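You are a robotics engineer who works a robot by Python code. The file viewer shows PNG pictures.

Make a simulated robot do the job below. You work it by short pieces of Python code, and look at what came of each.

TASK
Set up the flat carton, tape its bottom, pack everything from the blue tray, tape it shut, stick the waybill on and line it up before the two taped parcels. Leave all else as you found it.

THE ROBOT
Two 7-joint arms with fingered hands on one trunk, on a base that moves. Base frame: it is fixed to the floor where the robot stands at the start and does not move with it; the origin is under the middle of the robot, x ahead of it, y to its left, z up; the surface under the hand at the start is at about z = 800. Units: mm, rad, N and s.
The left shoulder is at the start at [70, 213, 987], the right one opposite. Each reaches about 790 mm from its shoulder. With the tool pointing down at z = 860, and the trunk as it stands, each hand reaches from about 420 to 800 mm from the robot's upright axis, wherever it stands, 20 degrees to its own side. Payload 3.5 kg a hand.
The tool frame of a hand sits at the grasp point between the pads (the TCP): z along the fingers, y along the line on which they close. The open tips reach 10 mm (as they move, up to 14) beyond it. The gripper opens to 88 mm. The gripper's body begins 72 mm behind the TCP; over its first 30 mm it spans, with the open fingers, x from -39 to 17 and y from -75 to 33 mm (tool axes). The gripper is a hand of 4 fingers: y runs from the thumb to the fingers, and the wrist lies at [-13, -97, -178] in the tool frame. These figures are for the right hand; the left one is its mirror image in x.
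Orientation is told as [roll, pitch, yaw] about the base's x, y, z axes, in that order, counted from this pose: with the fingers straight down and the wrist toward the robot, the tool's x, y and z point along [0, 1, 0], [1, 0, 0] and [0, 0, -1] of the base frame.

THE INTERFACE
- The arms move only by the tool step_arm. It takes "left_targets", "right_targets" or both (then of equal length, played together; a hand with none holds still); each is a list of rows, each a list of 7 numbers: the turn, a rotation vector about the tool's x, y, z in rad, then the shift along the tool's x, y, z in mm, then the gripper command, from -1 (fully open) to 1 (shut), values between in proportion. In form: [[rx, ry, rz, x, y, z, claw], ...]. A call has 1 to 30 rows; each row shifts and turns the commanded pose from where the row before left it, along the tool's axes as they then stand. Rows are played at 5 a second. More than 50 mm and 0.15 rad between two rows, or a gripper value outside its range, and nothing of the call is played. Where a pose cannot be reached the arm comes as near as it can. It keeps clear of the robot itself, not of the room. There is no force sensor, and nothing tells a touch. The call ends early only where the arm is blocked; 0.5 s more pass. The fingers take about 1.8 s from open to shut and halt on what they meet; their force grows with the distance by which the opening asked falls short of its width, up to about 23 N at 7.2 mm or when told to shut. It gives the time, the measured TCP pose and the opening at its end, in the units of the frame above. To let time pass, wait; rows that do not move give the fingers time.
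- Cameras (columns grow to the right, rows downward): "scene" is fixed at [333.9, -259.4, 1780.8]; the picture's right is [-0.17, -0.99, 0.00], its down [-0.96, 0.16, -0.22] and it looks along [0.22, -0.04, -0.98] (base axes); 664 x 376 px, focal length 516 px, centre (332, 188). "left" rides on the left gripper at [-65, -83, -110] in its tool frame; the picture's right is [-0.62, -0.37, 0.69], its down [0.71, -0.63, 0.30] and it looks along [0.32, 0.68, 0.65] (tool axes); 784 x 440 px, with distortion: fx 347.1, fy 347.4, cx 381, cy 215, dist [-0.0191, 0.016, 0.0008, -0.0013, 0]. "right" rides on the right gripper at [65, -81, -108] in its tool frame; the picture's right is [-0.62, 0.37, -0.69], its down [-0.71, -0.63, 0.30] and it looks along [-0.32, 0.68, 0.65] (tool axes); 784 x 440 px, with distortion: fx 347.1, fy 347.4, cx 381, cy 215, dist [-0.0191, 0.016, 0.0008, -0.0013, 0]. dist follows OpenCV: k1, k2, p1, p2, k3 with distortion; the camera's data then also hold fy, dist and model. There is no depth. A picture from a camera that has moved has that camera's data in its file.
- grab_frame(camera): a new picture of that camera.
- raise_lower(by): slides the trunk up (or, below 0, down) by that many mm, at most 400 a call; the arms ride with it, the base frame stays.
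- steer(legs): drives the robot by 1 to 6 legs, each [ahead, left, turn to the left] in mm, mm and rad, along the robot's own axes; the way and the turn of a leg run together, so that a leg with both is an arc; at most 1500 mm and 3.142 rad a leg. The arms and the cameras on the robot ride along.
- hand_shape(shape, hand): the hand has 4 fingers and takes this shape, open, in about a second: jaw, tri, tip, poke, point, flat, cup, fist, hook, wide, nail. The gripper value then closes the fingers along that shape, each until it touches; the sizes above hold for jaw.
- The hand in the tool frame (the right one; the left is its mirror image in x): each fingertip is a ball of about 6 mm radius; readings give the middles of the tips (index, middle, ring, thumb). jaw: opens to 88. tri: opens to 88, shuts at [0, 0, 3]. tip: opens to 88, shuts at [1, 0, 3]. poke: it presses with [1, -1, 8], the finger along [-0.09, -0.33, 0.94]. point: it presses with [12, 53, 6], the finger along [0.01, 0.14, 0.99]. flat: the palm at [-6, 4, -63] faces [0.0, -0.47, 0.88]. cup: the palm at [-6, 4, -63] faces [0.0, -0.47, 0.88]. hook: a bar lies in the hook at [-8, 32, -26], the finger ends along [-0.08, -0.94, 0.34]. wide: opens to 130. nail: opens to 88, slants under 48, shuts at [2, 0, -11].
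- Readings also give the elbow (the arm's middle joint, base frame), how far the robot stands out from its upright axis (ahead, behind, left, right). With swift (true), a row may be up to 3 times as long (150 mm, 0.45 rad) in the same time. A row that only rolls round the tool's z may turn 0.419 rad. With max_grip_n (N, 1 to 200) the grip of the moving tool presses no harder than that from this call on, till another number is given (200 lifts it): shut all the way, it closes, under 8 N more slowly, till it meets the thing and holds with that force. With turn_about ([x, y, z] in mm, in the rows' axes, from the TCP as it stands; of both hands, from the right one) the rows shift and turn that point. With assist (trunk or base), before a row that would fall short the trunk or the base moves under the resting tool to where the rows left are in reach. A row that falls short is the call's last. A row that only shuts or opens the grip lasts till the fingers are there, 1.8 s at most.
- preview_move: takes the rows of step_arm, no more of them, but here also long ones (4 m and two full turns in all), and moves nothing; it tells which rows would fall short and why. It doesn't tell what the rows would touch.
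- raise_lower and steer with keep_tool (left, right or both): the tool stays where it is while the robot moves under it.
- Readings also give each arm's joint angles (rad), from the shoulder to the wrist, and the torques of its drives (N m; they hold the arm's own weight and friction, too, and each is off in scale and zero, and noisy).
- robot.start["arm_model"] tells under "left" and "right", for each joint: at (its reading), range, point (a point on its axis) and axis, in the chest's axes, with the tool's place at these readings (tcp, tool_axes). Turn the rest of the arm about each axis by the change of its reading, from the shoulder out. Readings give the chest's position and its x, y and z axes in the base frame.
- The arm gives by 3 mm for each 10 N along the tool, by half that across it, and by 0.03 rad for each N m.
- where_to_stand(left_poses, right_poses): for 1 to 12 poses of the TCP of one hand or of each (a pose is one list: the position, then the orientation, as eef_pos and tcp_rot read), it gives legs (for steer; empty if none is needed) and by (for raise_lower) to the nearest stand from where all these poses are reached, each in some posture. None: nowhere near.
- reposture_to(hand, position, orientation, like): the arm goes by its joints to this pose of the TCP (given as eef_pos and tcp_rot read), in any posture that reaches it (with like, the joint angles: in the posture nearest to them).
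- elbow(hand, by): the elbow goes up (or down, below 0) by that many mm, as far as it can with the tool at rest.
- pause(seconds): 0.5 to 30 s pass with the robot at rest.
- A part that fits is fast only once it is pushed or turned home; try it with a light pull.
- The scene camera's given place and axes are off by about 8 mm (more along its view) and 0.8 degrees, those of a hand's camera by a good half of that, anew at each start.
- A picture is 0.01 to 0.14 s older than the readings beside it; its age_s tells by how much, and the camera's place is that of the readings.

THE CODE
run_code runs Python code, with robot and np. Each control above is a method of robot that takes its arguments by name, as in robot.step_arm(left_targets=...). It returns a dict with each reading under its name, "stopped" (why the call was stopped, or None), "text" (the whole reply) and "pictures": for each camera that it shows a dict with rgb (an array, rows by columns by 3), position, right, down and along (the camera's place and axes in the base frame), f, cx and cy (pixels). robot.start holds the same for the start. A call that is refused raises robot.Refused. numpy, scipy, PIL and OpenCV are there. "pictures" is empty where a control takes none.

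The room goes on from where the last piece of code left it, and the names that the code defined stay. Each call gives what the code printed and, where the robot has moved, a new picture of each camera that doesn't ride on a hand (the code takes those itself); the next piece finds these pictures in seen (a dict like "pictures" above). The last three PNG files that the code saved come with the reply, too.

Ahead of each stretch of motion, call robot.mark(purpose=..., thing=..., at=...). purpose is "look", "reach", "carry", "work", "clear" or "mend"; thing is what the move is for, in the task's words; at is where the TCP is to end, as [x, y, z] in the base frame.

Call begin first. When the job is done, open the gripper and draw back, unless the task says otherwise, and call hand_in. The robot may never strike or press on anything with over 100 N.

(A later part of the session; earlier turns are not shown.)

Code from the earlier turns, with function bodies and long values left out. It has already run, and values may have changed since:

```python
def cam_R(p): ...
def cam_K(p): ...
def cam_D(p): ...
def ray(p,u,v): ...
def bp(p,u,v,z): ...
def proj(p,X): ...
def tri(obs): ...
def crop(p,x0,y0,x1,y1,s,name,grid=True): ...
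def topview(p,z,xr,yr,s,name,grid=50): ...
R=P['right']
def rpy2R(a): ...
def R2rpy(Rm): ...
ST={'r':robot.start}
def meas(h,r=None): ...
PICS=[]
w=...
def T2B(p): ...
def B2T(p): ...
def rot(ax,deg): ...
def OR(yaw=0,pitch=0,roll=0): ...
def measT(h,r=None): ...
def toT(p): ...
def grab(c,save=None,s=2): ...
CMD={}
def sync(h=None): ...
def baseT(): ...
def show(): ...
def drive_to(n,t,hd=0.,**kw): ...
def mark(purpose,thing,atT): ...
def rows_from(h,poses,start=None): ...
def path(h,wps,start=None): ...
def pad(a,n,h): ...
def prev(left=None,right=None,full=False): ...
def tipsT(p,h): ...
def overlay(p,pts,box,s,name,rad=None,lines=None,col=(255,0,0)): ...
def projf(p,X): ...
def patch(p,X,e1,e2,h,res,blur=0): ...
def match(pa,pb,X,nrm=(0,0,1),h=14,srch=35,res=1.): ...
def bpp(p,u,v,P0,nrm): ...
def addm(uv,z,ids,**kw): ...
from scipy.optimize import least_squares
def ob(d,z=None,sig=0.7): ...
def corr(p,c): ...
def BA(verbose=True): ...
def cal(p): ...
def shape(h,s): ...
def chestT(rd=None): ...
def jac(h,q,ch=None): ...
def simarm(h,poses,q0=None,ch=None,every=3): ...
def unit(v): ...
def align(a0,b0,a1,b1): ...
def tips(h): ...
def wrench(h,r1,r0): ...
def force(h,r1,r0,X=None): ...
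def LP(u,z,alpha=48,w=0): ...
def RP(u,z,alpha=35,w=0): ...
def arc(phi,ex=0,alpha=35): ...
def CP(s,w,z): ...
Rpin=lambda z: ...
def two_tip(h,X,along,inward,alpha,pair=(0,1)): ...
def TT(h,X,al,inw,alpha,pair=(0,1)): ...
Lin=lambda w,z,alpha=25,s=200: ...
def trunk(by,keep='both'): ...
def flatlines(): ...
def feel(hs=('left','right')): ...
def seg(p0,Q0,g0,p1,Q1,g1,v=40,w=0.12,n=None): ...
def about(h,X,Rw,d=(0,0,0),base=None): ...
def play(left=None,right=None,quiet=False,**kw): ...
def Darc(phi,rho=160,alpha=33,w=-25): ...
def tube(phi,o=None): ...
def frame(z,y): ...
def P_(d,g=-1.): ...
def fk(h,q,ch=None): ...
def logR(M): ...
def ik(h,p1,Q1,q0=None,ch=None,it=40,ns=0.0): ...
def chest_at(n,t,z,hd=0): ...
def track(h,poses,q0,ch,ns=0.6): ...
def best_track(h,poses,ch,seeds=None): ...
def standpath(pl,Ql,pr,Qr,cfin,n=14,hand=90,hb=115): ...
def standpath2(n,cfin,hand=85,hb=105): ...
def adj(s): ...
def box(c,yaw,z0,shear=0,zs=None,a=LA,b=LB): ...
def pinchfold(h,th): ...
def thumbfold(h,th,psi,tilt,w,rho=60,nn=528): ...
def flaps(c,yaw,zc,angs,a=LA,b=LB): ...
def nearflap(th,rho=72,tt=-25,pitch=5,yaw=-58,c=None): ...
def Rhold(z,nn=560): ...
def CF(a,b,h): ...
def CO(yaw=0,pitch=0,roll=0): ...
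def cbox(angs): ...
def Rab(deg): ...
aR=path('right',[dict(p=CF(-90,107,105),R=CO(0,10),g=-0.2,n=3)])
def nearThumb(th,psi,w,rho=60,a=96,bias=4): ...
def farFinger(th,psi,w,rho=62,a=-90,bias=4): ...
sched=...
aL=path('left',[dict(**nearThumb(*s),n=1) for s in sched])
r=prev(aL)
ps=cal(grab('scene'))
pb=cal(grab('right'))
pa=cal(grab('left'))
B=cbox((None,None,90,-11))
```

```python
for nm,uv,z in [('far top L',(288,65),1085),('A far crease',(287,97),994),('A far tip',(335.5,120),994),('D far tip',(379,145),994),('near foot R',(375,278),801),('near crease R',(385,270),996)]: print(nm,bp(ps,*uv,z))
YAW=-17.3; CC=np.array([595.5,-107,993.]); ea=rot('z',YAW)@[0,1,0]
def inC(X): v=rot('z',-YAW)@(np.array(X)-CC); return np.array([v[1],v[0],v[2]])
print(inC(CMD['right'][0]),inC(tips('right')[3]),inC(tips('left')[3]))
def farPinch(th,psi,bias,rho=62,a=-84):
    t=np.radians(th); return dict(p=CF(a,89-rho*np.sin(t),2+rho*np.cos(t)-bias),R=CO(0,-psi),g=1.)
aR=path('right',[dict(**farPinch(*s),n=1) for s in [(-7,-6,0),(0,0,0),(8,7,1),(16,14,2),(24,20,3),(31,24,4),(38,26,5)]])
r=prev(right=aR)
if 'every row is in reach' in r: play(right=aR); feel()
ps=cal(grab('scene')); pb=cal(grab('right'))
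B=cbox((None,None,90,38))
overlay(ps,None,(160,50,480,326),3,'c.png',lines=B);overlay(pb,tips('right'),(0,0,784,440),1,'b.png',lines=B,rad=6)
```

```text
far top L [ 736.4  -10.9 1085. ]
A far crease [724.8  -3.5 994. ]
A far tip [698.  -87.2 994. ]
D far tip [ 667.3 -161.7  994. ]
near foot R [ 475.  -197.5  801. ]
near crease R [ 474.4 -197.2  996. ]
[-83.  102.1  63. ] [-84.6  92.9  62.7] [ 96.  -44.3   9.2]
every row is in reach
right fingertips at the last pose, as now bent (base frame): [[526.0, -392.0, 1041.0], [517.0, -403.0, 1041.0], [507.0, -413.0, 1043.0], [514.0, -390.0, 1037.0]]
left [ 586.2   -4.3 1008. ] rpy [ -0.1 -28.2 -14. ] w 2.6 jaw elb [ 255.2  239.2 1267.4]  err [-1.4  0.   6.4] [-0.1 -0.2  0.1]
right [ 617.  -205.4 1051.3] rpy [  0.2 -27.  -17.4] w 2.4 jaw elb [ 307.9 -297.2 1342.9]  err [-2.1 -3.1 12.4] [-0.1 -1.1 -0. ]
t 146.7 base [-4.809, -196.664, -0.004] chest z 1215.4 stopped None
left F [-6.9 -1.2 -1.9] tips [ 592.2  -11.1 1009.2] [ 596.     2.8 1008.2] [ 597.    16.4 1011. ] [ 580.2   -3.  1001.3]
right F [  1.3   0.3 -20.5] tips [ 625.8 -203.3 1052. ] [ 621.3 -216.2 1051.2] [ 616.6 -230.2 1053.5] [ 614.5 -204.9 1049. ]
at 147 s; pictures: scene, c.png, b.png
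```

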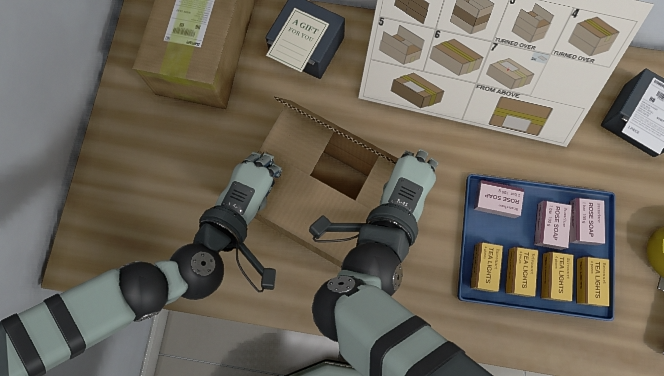

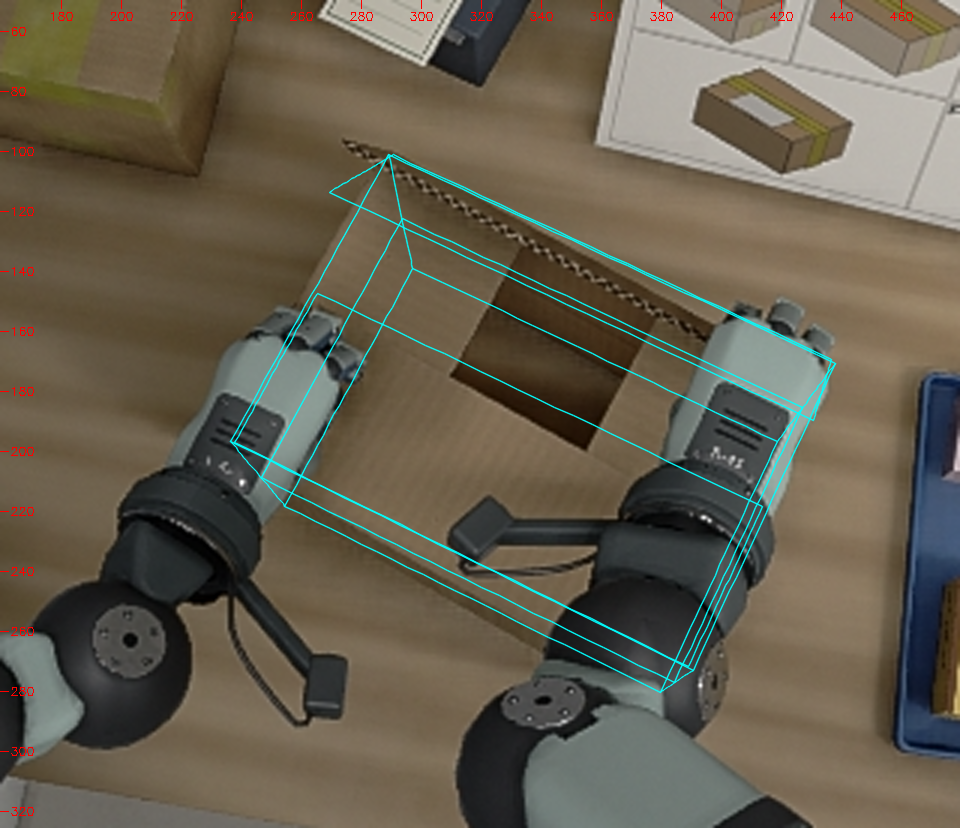

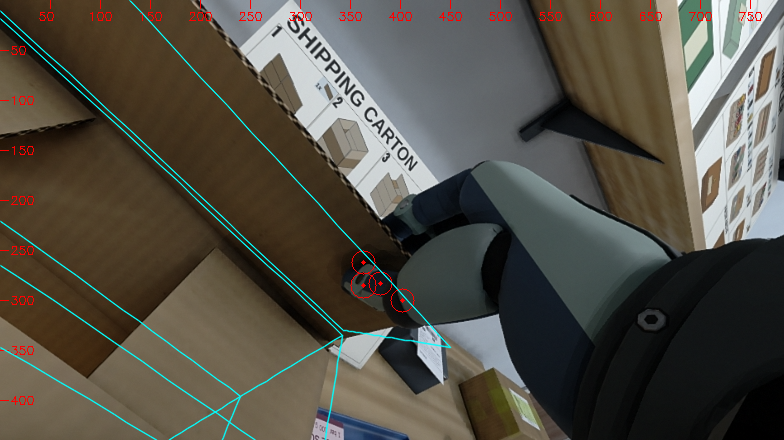

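```python
def linedist(p,uv,A,Bp):
    o,d=ray(p,*uv); e=unit(np.array(Bp)-A); nrm=np.cross(d,e); return (np.array(A)-o)@nrm/np.linalg.norm(nrm)
def fitpose(resf,x0):
    def f(x):
        global CC,YAW
        CC=np.array([x[0],x[1],993.]); YAW=x[2]; return np.concatenate([np.atleast_1d(v) for v in resf(x[3:])])
    s=least_squares(f,np.concatenate([[CC[0],CC[1],YAW],x0]),loss='soft_l1'); r=f(s.x); print('CC',CC,'YAW',round(YAW,1),'rest',s.x[3:],'res',r); return s.x[3:]
def pe(p,uv,X): return projf(p,X)[0]-np.array(uv)
def res(x):
    t=np.radians(x[0]); E=lambda a:CF(a,89-91*np.sin(t),2+91*np.cos(t))
    return [pe(ps,(274.5,97),E(127)),linedist(ps,(395,161),E(127),E(-127)),linedist(pb,(197,0),E(127),E(-127)),linedist(pb,(395,245),E(127),E(-127)),
      linedist(ps,(310,175),CF(0,1,4),CF(10,1,4)),linedist(ps,(355,199),CF(0,1,4),CF(10,1,4)),linedist(ps,(310,175),CF(40,0,1),CF(40,10,1)),linedist(ps,(355,199),CF(-40,0,1),CF(-40,10,1)),
      pe(pb,(215,248),CF(-40,85,x[1]))/3,pe(pb,(92,120),CF(40,85,x[2]))/3]
fitpose(res,[25,1,1]); print(inC(measT('right')[0]))
crop(pb,0,0,440,440,3,'b.png')
```

```text
CC [587.2 -99.  993. ] YAW -20.1 rest [20.4 -4.1  0.7] res [-0.5  1.   0.8 -3.5 -5.8  0.6  0.2 -0.4 -0.   0.7  1.1 -0.1 -0.1]
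[-89.8  64.4  58.3]
at 147 s; pictures: b.png
```

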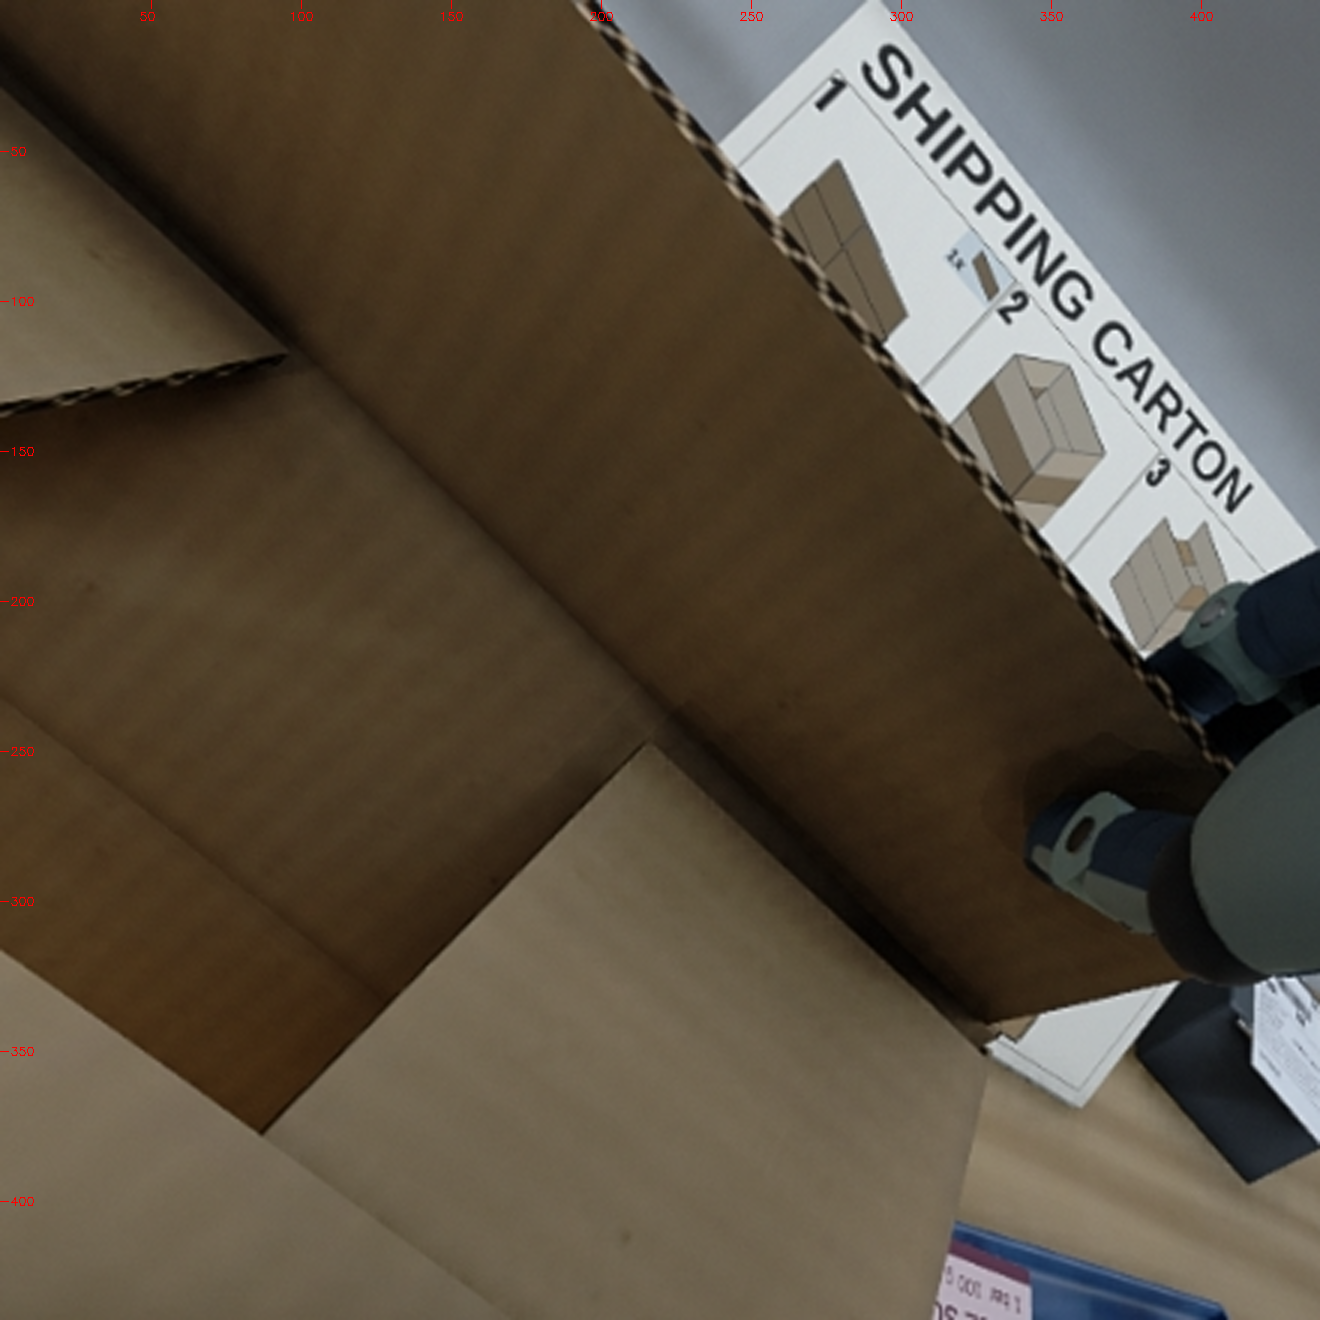

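```python
aR=path('right',[dict(**farPinch(th,26,b,a=-89),n=1) for th,b in [(28,9),(34,7),(40,6),(46,5)]])
play(right=aR); feel(['right']); e=measT('right')[0][2]-CMD['right'][0][2]
ps=cal(grab('scene')); overlay(ps,None,(200,50,480,306),3,'c.png',lines=cbox((None,None,90,46)))
```

```text
left [ 586.7   -4.6 1008. ] rpy [ -0.1 -28.1 -14. ] w 3.8 jaw elb [ 255.2  239.2 1267.4]  err [-0.9 -0.2  6.4] [-0.1 -0.1  0.1]
right [ 597.4 -199.5 1039.4] rpy [  0.2 -26.9 -20.2] w 2.0 jaw elb [ 311.8 -292.5 1331. ]  err [-1.1 -1.7  6.3] [-0.1 -0.9 -0.1]
t 147.9 base [-4.777, -196.759, -0.004] chest z 1215.2 stopped None
right F [ -5.3  -2.5 -12.1] tips [ 606.5 -197.9 1040.7] [ 601.1 -210.5 1039.3] [ 595.3 -224.3 1042.1] [ 594.8 -198.8 1035.9]
at 148 s; pictures: scene, c.png
```

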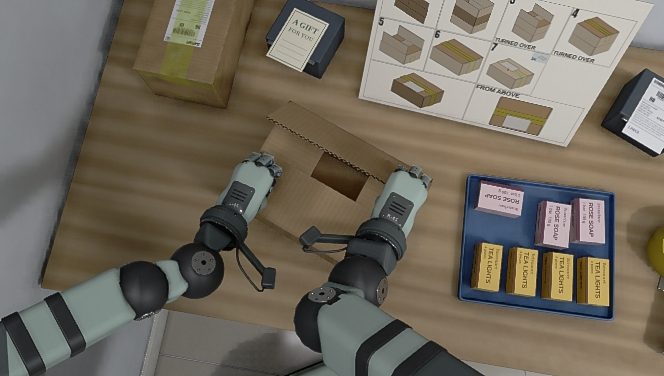

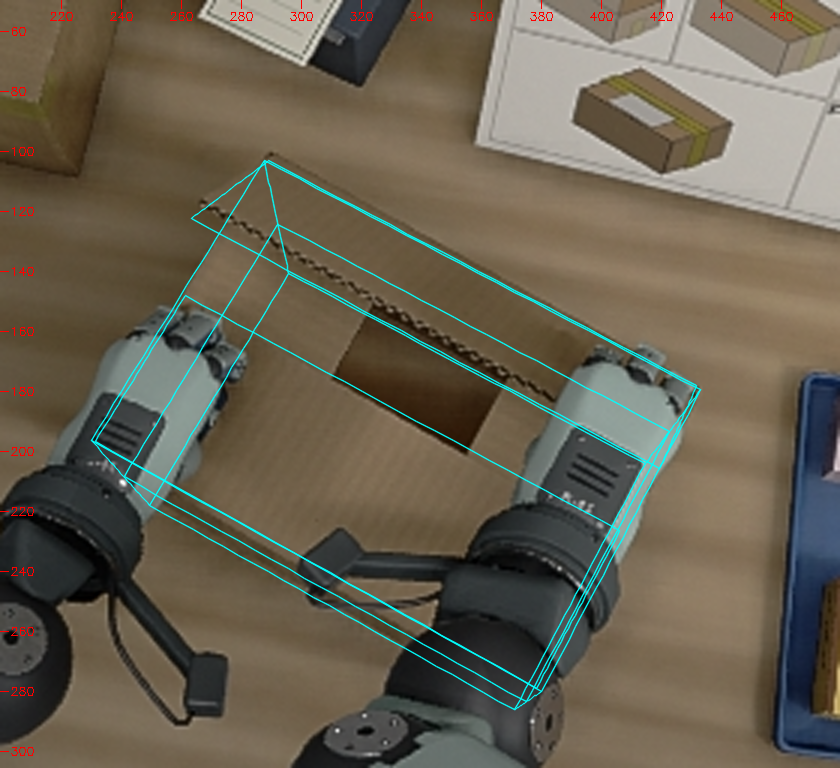

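```python
import inspect
names=[k for k,v in globals().items() if callable(v) and getattr(v,'__module__',None) in (None,'__main__',__name__) and not k.startswith('_')]
print(names)
p=cal(grab('scene','s.png'))
pl=cal(grab('left','l.png')); pr=cal(grab('right','r.png'))
show()
```

```text
['cam_R', 'cam_K', 'cam_D', 'ray', 'bp', 'proj', 'tri', 'crop', 'topview', 'rpy2R', 'R2rpy', 'meas', 'grab', 'seg', 'T2B', 'B2T', 'rot', 'OR', 'measT', 'toT', 'sync', 'baseT', 'show', 'drive_to', 'mark', 'rows_from', 'path', 'pad', 'prev', 'play', 'tipsT', 'overlay', 'projf', 'patch', 'match', 'bpp', 'addm', 'ob', 'corr', 'BA', 'cal', 'shape', 'chestT', 'fk', 'jac', 'ik', 'simarm', 'unit', 'align', 'two_tip', 'tips', 'flatlines', 'wrench', 'force', 'LP', 'RP', 'feel', 'arc', 'CP', 'TT', 'Lin', 'Rpin', 'trunk', 'about', 'Darc', 'tube', 'frame', 'standpath', 'P_', 'logR', 'chest_at', 'track', 'best_track', 'standpath2', 'adj', 'box', 'pinchfold', 'thumbfold', 'flaps', 'nearflap', 'Rhold', 'CF', 'CO', 'cbox', 'Rab', 'nearThumb', 'farFinger', 'inC', 'farPinch', 'linedist', 'fitpose', 'pe', 'res']
left [ 586.7   -4.6 1008. ] rpy [ -0.1 -28.1 -14. ] w 3.8 jaw elb [ 255.2  239.2 1267.4]  err [-0.9 -0.2  6.4] [-0.1 -0.1  0.1]
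right [ 597.4 -199.5 1039.4] rpy [  0.2 -26.9 -20.2] w 2.0 jaw elb [ 311.8 -292.5 1331. ]  err [-1.1 -1.7  6.3] [-0.1 -0.9 -0.1]
t 147.9 base [-4.777, -196.759, -0.004] chest z 1215.2 stopped None
at 148 s; pictures: s.png, l.png, r.png
```

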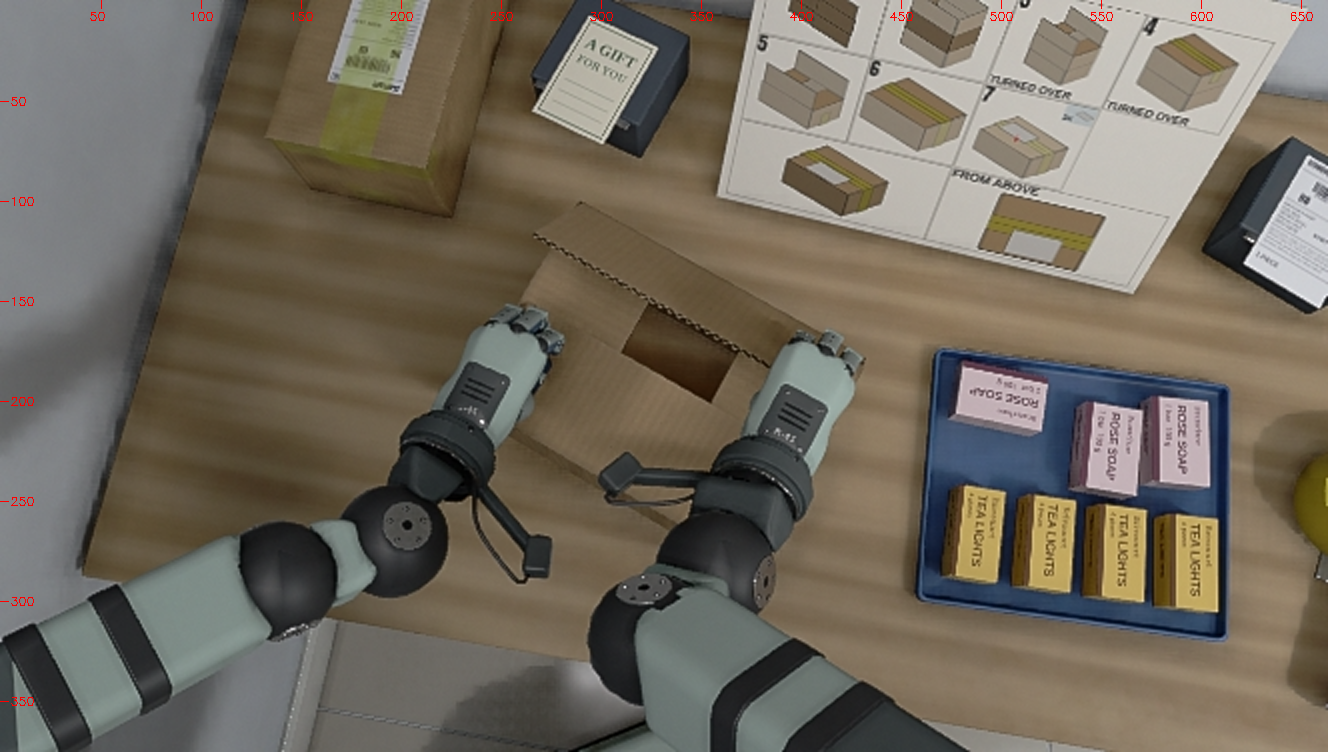

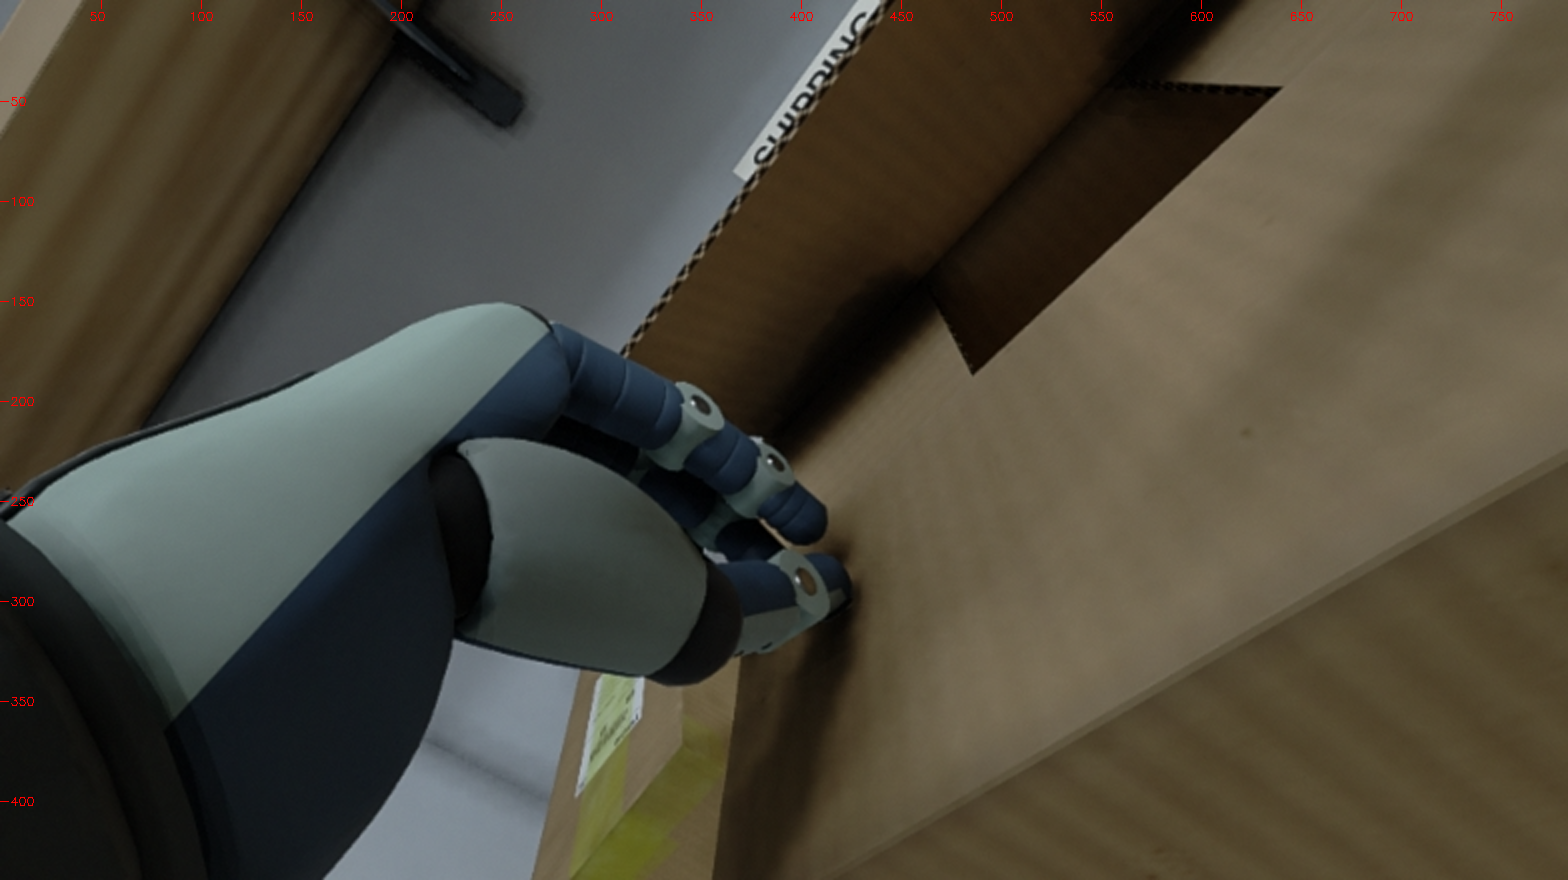

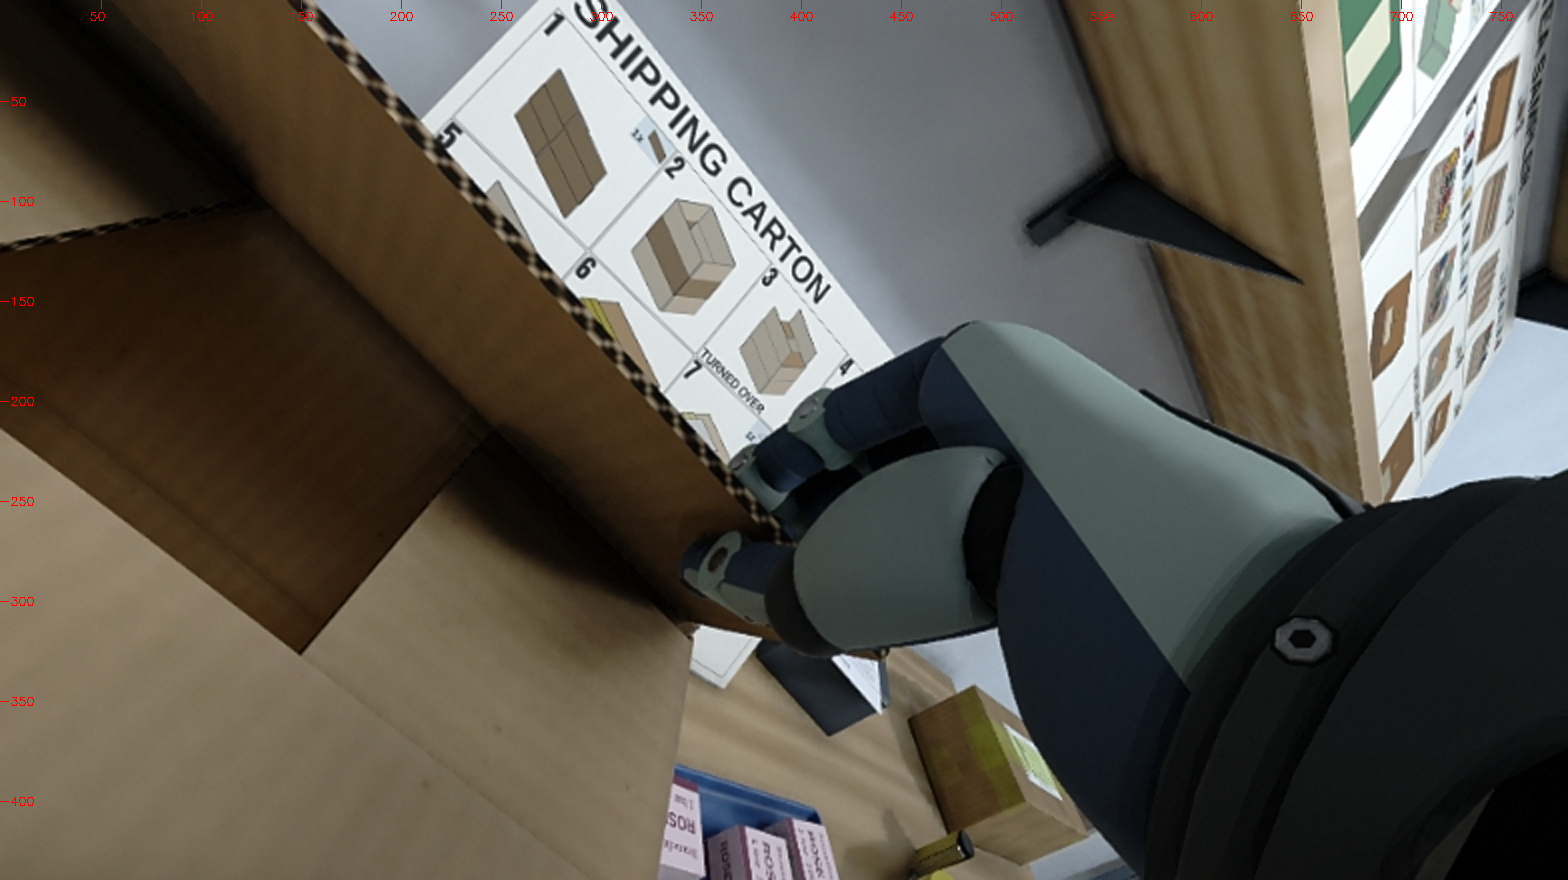

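```python
r0=ST['r']
print(inC(tips('right')), inC(tips('left')))
w=[dict(**farFinger(th,psi,wd,a=-89),n=2) for th,psi,wd in [(47,24,10),(52,20,18),(57,15,26),(63,10,34),(71,5,40),(80,0,42),(88,0,42)]]
for x in w: print(inC(x['p']), inC(x['p']+x['R']@np.array([0,-((1-x['g'])*22+5),3])))
R=path('right',w)
print(prev(None,R))
```

```text
Traceback (most recent call last):
  File "code87", line 3, in <module>
    print(inC(tips('right')), inC(tips('left')))
          ~~~^^^^^^^^^^^^^^^
  File "code83", line 4, in inC
    def inC(X): v=rot('z',-YAW)@(np.array(X)-CC); return np.array([v[1],v[0],v[2]])
                  ~~~~~~~~~~~~~^^~~~~~~~~~~~~~~~
ValueError: matmul: Input operand 1 has a mismatch in its core dimension 0, with gufunc signature (n?,k),(k,m?)->(n?,m?) (size 4 is different from 3)
at 148 s; pictures: none, as the robot has not moved
```

```python
def inC(X):
    v=(np.array(X,float)-CC)@rot('z',-YAW).T; return v[...,[1,0,2]]
print(inC(tips('right')), inC(tips('left')))
w=[dict(**farFinger(th,psi,wd,a=-89),n=2) for th,psi,wd in [(47,24,10),(52,20,18),(57,15,26),(63,10,34),(71,5,40),(80,0,42),(88,0,42)]]
for x in w: print(inC(x['p']), 'thumb',inC(x['p']+x['R']@np.array([0,-((1-x['g'])*22+5),3])), 'fing',inC(x['p']+x['R']@np.array([0,((1-x['g'])*22+5),3])))
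R=path('right',w)
print(prev(None,R))
```

```text
[[ -86.3   52.1   47.7]
 [ -99.9   51.3   46.3]
 [-114.9   50.6   49.1]
 [ -91.2   41.4   42.9]] [[ 84.2 -24.8  16.2]
 [ 98.6 -26.   15.2]
 [111.7 -29.7  18. ]
 [ 86.8 -38.4   9.6]]
[-89.   38.8  44.8] thumb [-89.   30.8  38. ] fing [-89.   49.1  46.1]
[-89.   30.9  40.5] thumb [-89.   18.8  32.9] fing [-89.   45.1  42.5]
[-89.   23.2  36.7] thumb [-89.    6.6  29.2] fing [-89.   41.4  38.5]
[-89.   15.2  32.4] thumb [-89.   -5.9  25.6] fing [-89.   37.4  33.3]
[-89.    7.8  26.6] thumb [-89.  -16.8  21.4] fing [-89.   33.   25.7]
[-89.    3.3  19.6] thumb [-89.  -22.7  16.6] fing [-89.   29.3  16.6]
[-89.    1.3  11.2] thumb [-89.  -24.7   8.2] fing [-89.   27.3   8.2]
every row is in reach
right fingertips at the last pose, as now bent (base frame): [[474.0, -354.0, 1003.0], [465.0, -365.0, 1003.0], [456.0, -376.0, 1005.0], [462.0, -351.0, 1004.0]]
{'stopped': None, 'text': 'every row is in reach\nright fingertips at the last pose, as now bent (base frame): [[474.0, -354.0, 1003.0], [465.0, -365.0, 1003.0], [456.0, -376.0, 1005.0], [462.0, -351.0, 1004.0]]', 'every row is in reach': '', 'right fingertips at the last pose, as now bent (base frame)': [[474.0, -354.0, 1003.0], [465.0, -365.0, 1003.0], [456.0, -376.0, 1005.0], [462.0, -351.0, 1004.0]], 'pictures': {}}
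at 148 s; pictures: scene
```

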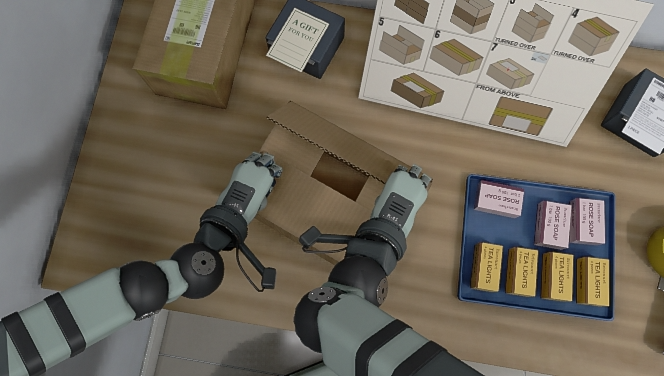

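```python
mark('work','far long bottom flap of the carton',R[-1][0])
play(None,R)
feel()
print(inC(tips('right')))
pl=cal(grab('left','l.png')); pr=cal(grab('right','r.png')); ps=cal(grab('scene'))
overlay(ps,None,(200,70,470,300),4,'s.png',lines=cbox((90,90,90,88)))
```

```text
left [ 585.6   -6.3 1007.6] rpy [ -0.2 -28.1 -14. ] w 2.7 jaw elb [ 255.2  239.2 1267.4]  err [-2. -2.  6.] [-0.2 -0.1  0. ]
right [ 556.7 -182.9 1009.7] rpy [  0.3  -1.  -20.2] w 42.5 jaw elb [ 328.9 -332.5 1340.5]  err [-1.2  0.2  5.5] [-0.1 -1.  -0.1]
t 151.2 base [-4.777, -196.759, -0.004] chest z 1215.2 stopped None
left F [-1.6  1.3  1. ] tips [ 591.7  -13.1 1008.8] [ 595.5    0.8 1007.8] [ 596.5   14.4 1010.6] [ 580.3   -5.2 1001.5]
right F [-1.   0.6  4.6] tips [ 584.5 -187.1 1007.9] [ 579.5 -200.9 1006.4] [ 574.  -213.7 1009.6] [ 530.8 -173.1 1006.4]
[[ -83.7   27.6   14.9]
 [ -98.4   27.7   13.4]
 [-112.3   26.9   16.6]
 [ -89.   -27.6   13.4]]
at 151 s; pictures: scene, l.png, r.png, s.png
```

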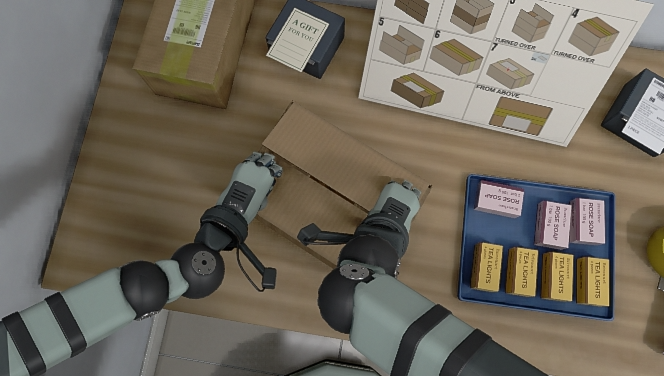

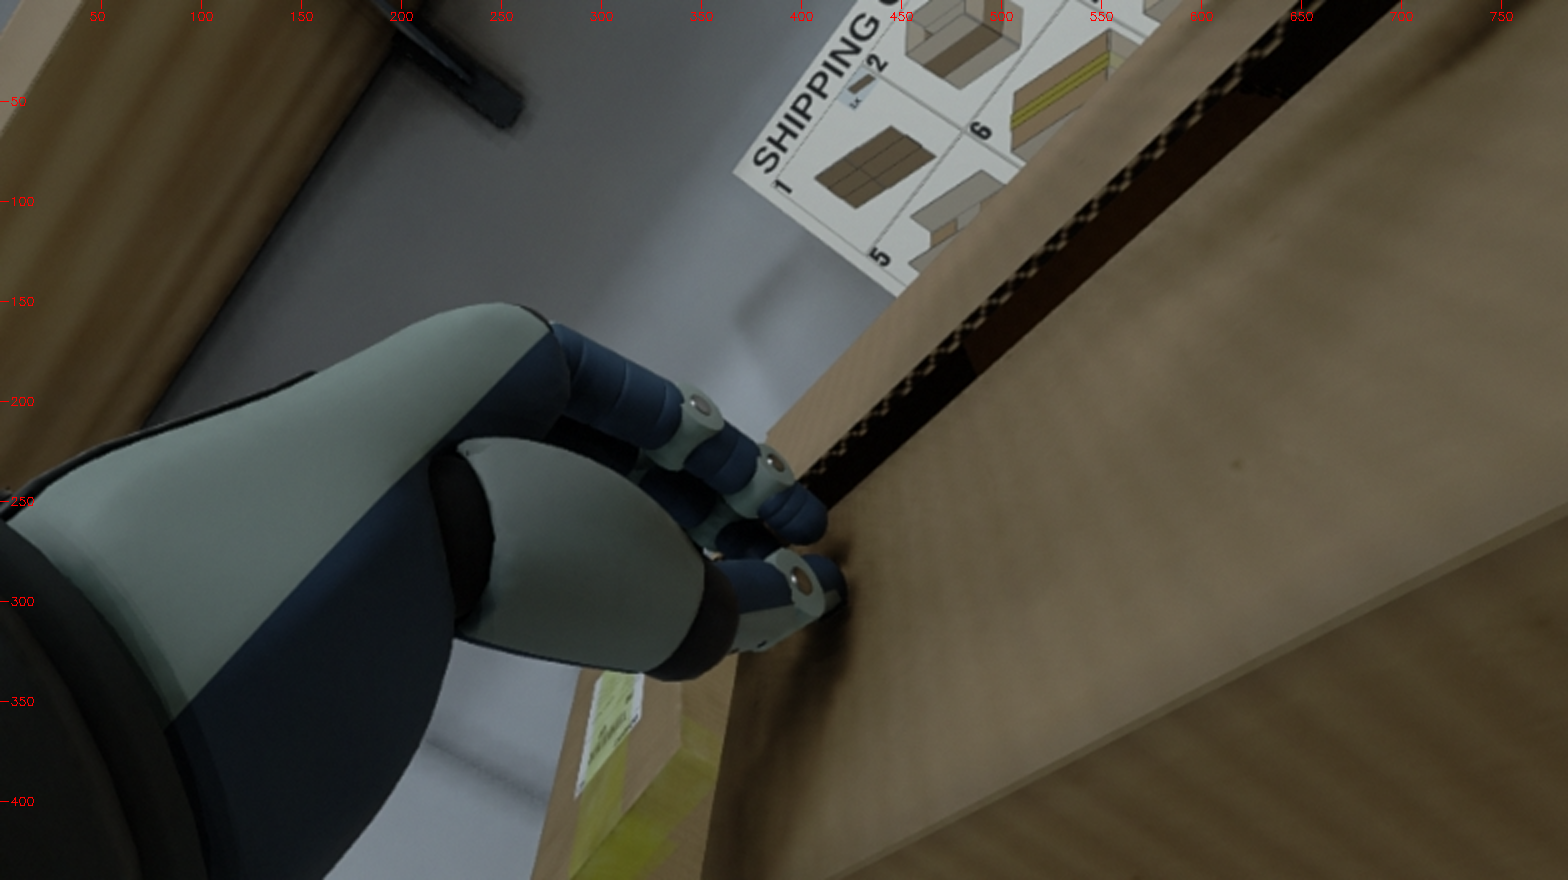

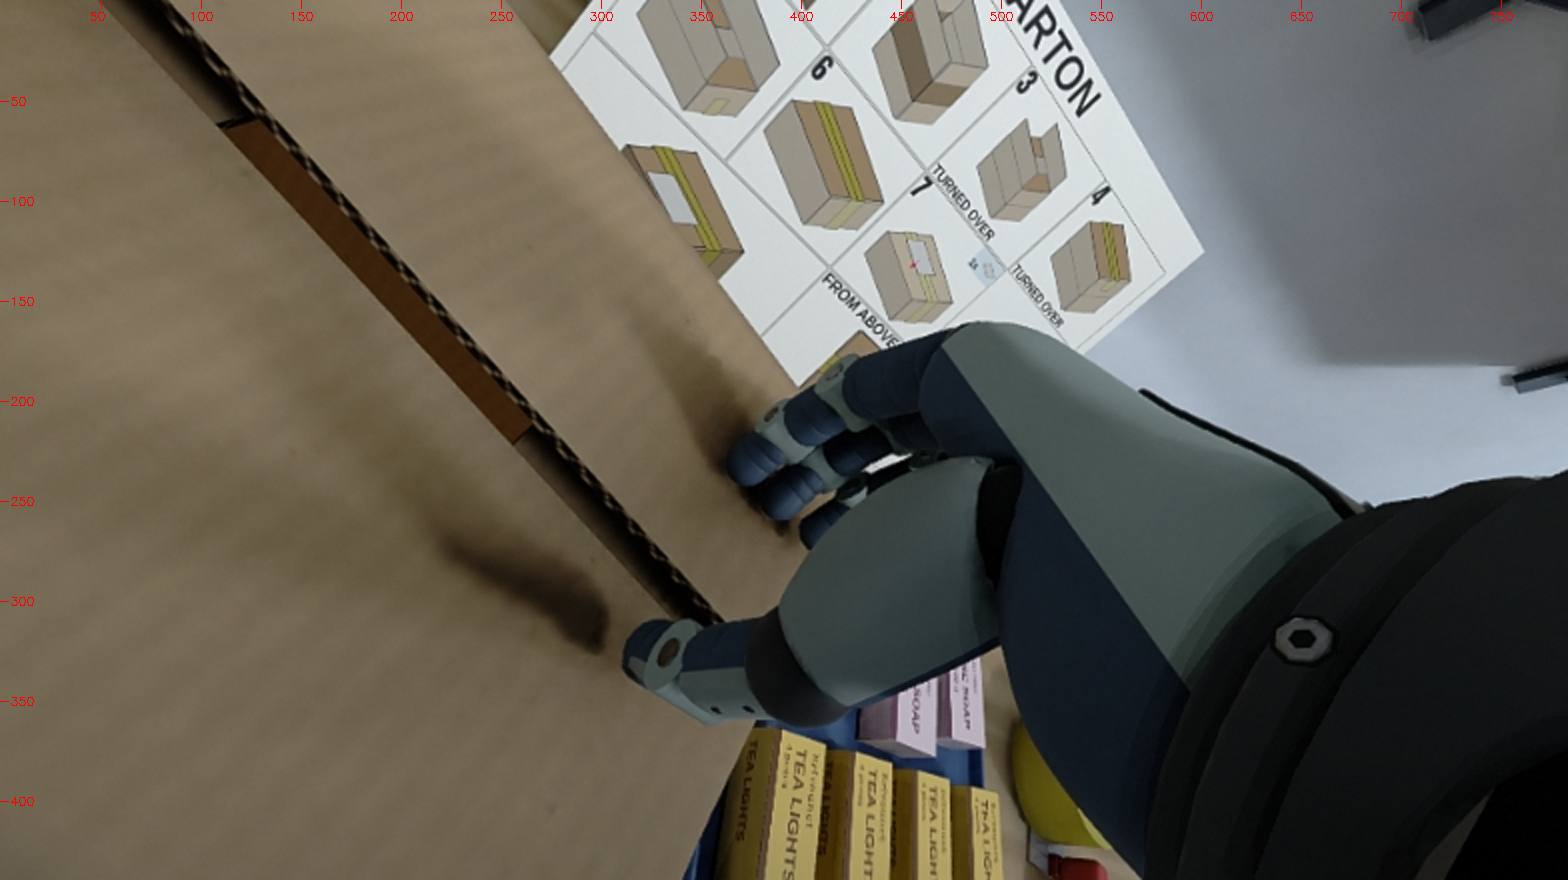

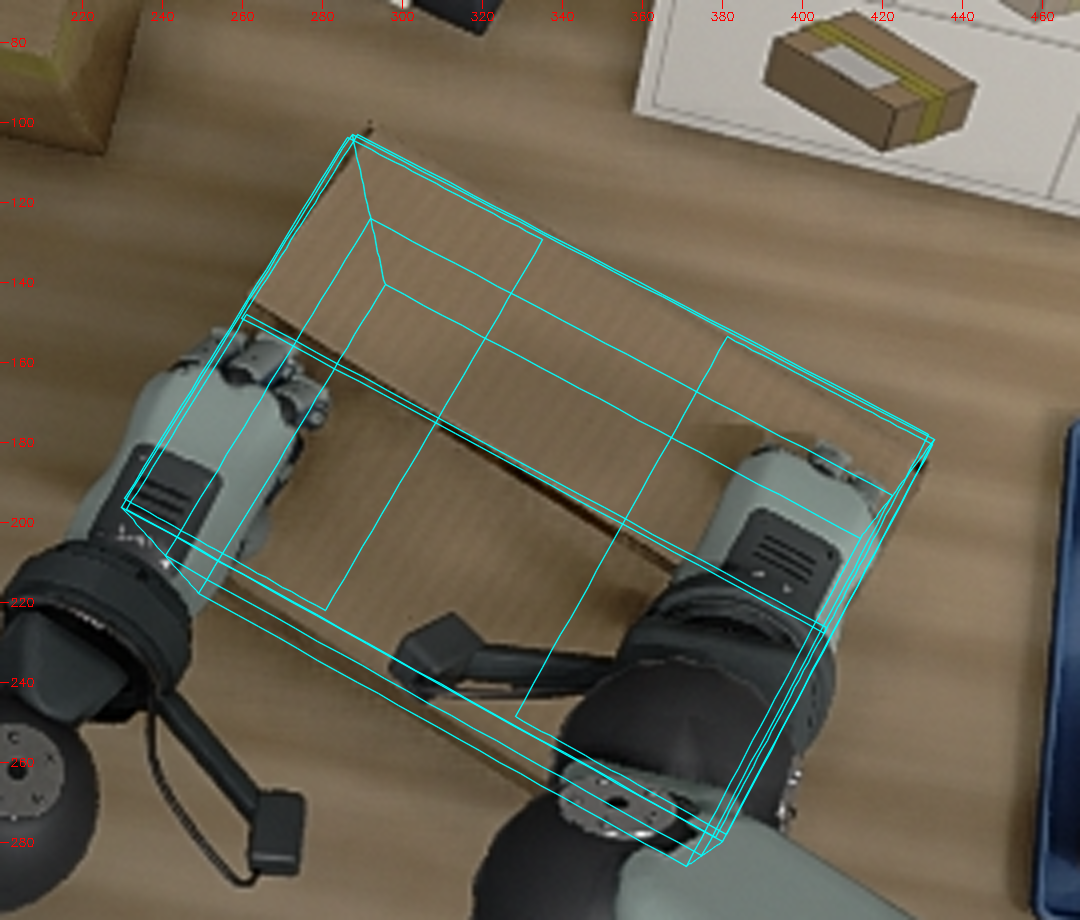

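```python
for i in range(len(PICS)):
    p=PICS[i]
    uv=proj(p,np.array([[600,-770,830.]]))[0]
    z=(np.array([600,-770,830.])-p['position'])@cam_R(p)[:,2]
    if z>0 and 0<uv[0]<p['rgb'].shape[1] and 0<uv[1]<p['rgb'].shape[0] and p['rgb'].shape[1]>700: print(i,p.get('cam'),np.round(p['position']),np.round(uv),round(z))
for k,i in enumerate([6,8,10]):
    p=cal(PICS[i]); uv=proj(p,np.array([[580,-780,830.]]))[0].astype(int)
    x0=max(0,uv[0]-110);y0=max(0,uv[1]-90)
    crop(p,x0,y0,min(784,x0+220),min(440,y0+180),5,f'g{k}.png')
```

```text
4 right [ 368. -376. 1066.] [512. 376.] 441
6 right [ 450. -506. 1198.] [197.  95.] 403
8 right [ 455. -466. 1177.] [346. 217.] 481
10 right [ 455. -466. 1177.] [346. 217.] 481
59 left [322. 313. 904.] [300.   7.] 941
69 left [ 455.  135. 1190.] [276. 101.] 898
72 left [ 512.  131. 1179.] [279.  88.] 878
77 left [ 478.   70. 1137.] [320. 110.] 852
80 left [ 478.   79. 1078.] [344. 129.] 862
83 left [ 478.   82. 1124.] [358. 141.] 888
86 left [ 477.   82. 1124.] [358. 142.] 888
112 right [ 503.  -95. 1117.] [546. 396.] 603
at 151 s; pictures: g0.png, g1.png, g2.png
```

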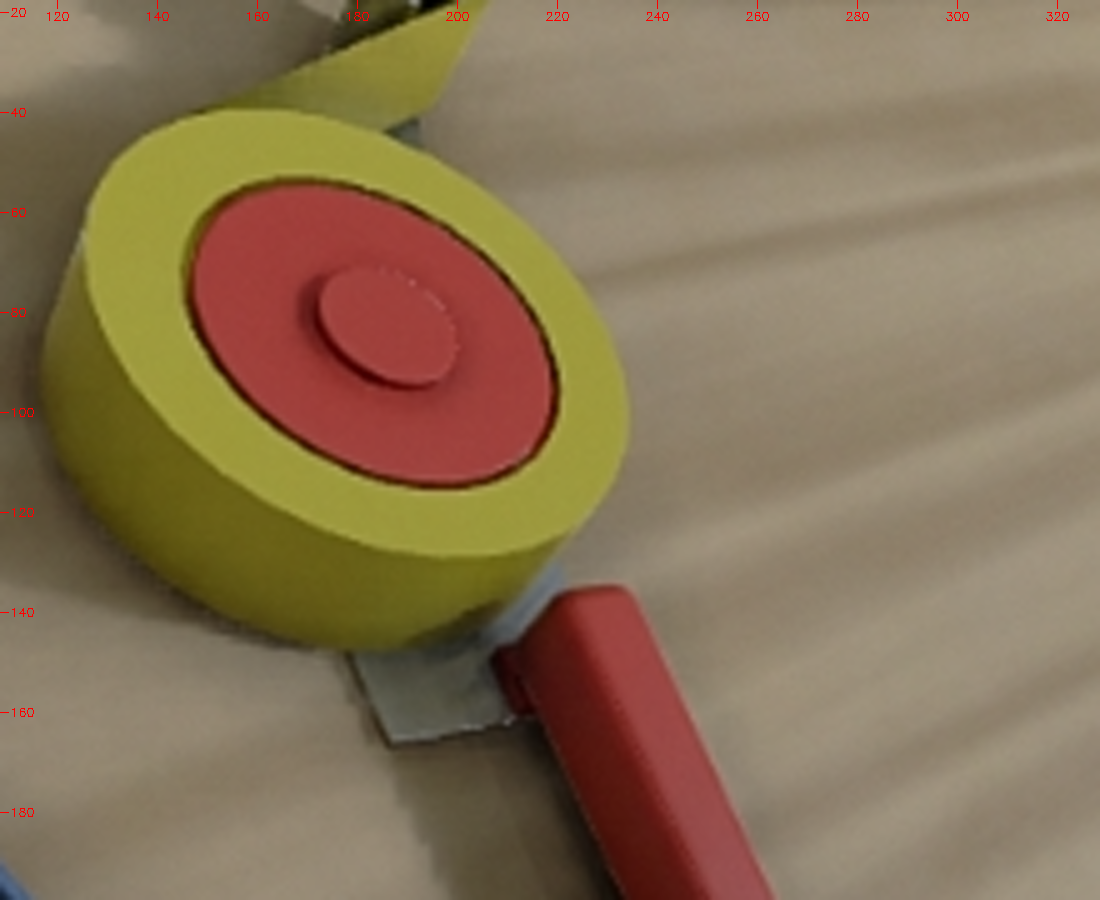

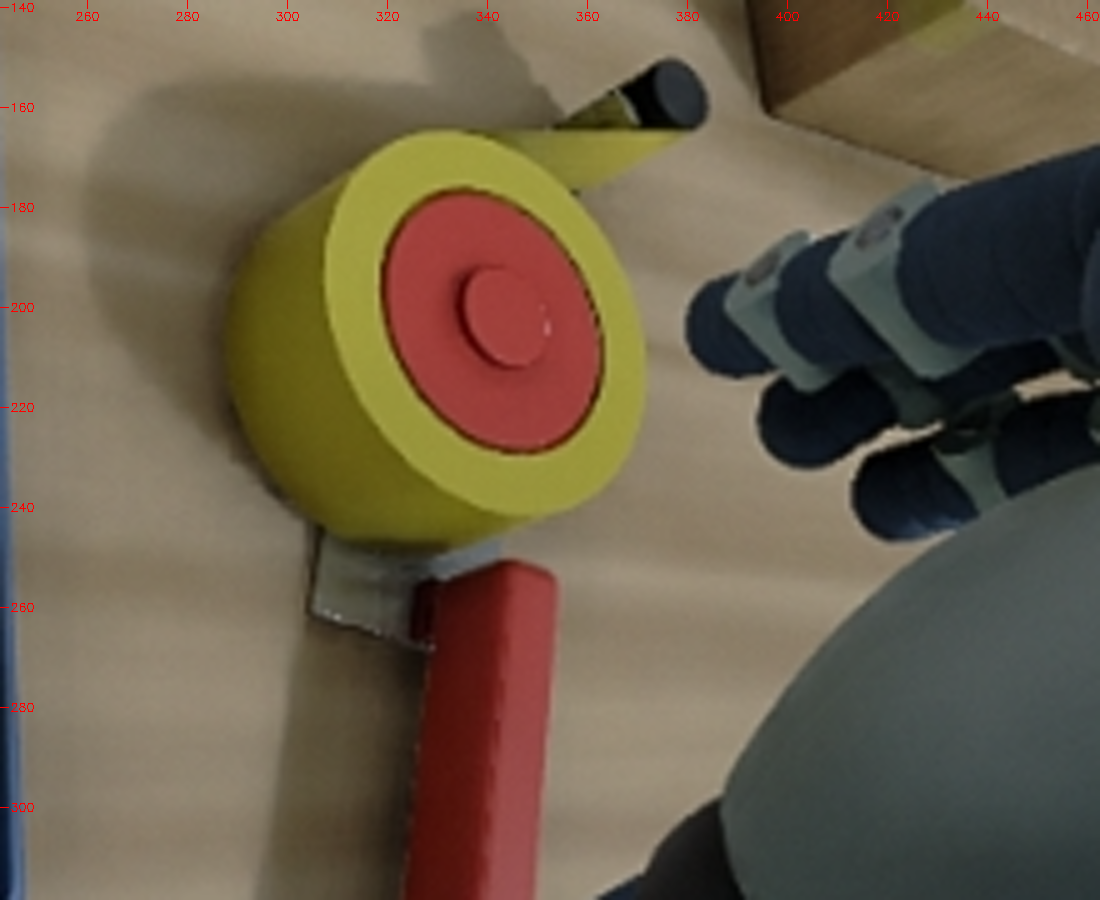

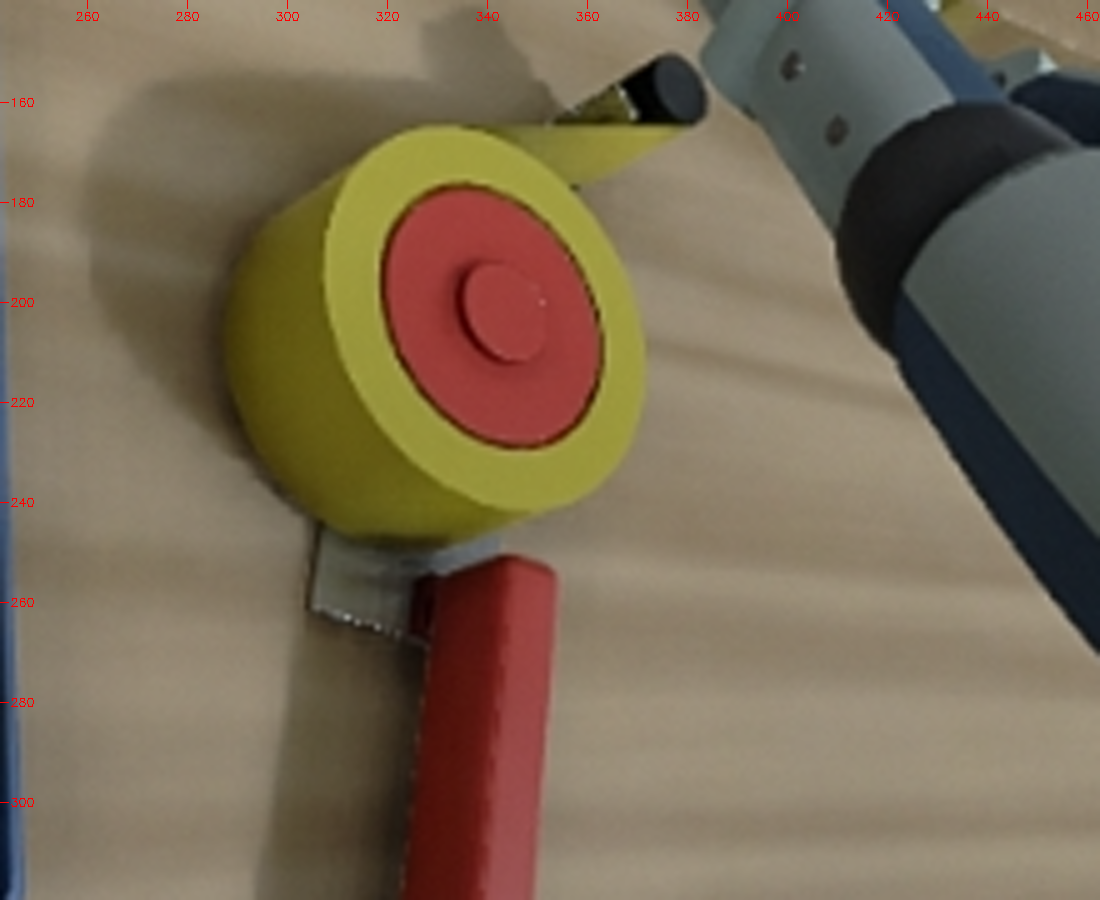

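```python
crop(cal(PICS[6]),0,0,784,440,2,'g0.png')
crop(cal(PICS[8]),0,0,784,440,2,'g1.png')
topview(cal(PICS[8]),850,(380,780),(-900,-640),3,'g2.png')
```

```text
at 151 s; pictures: g0.png, g1.png, g2.png
```

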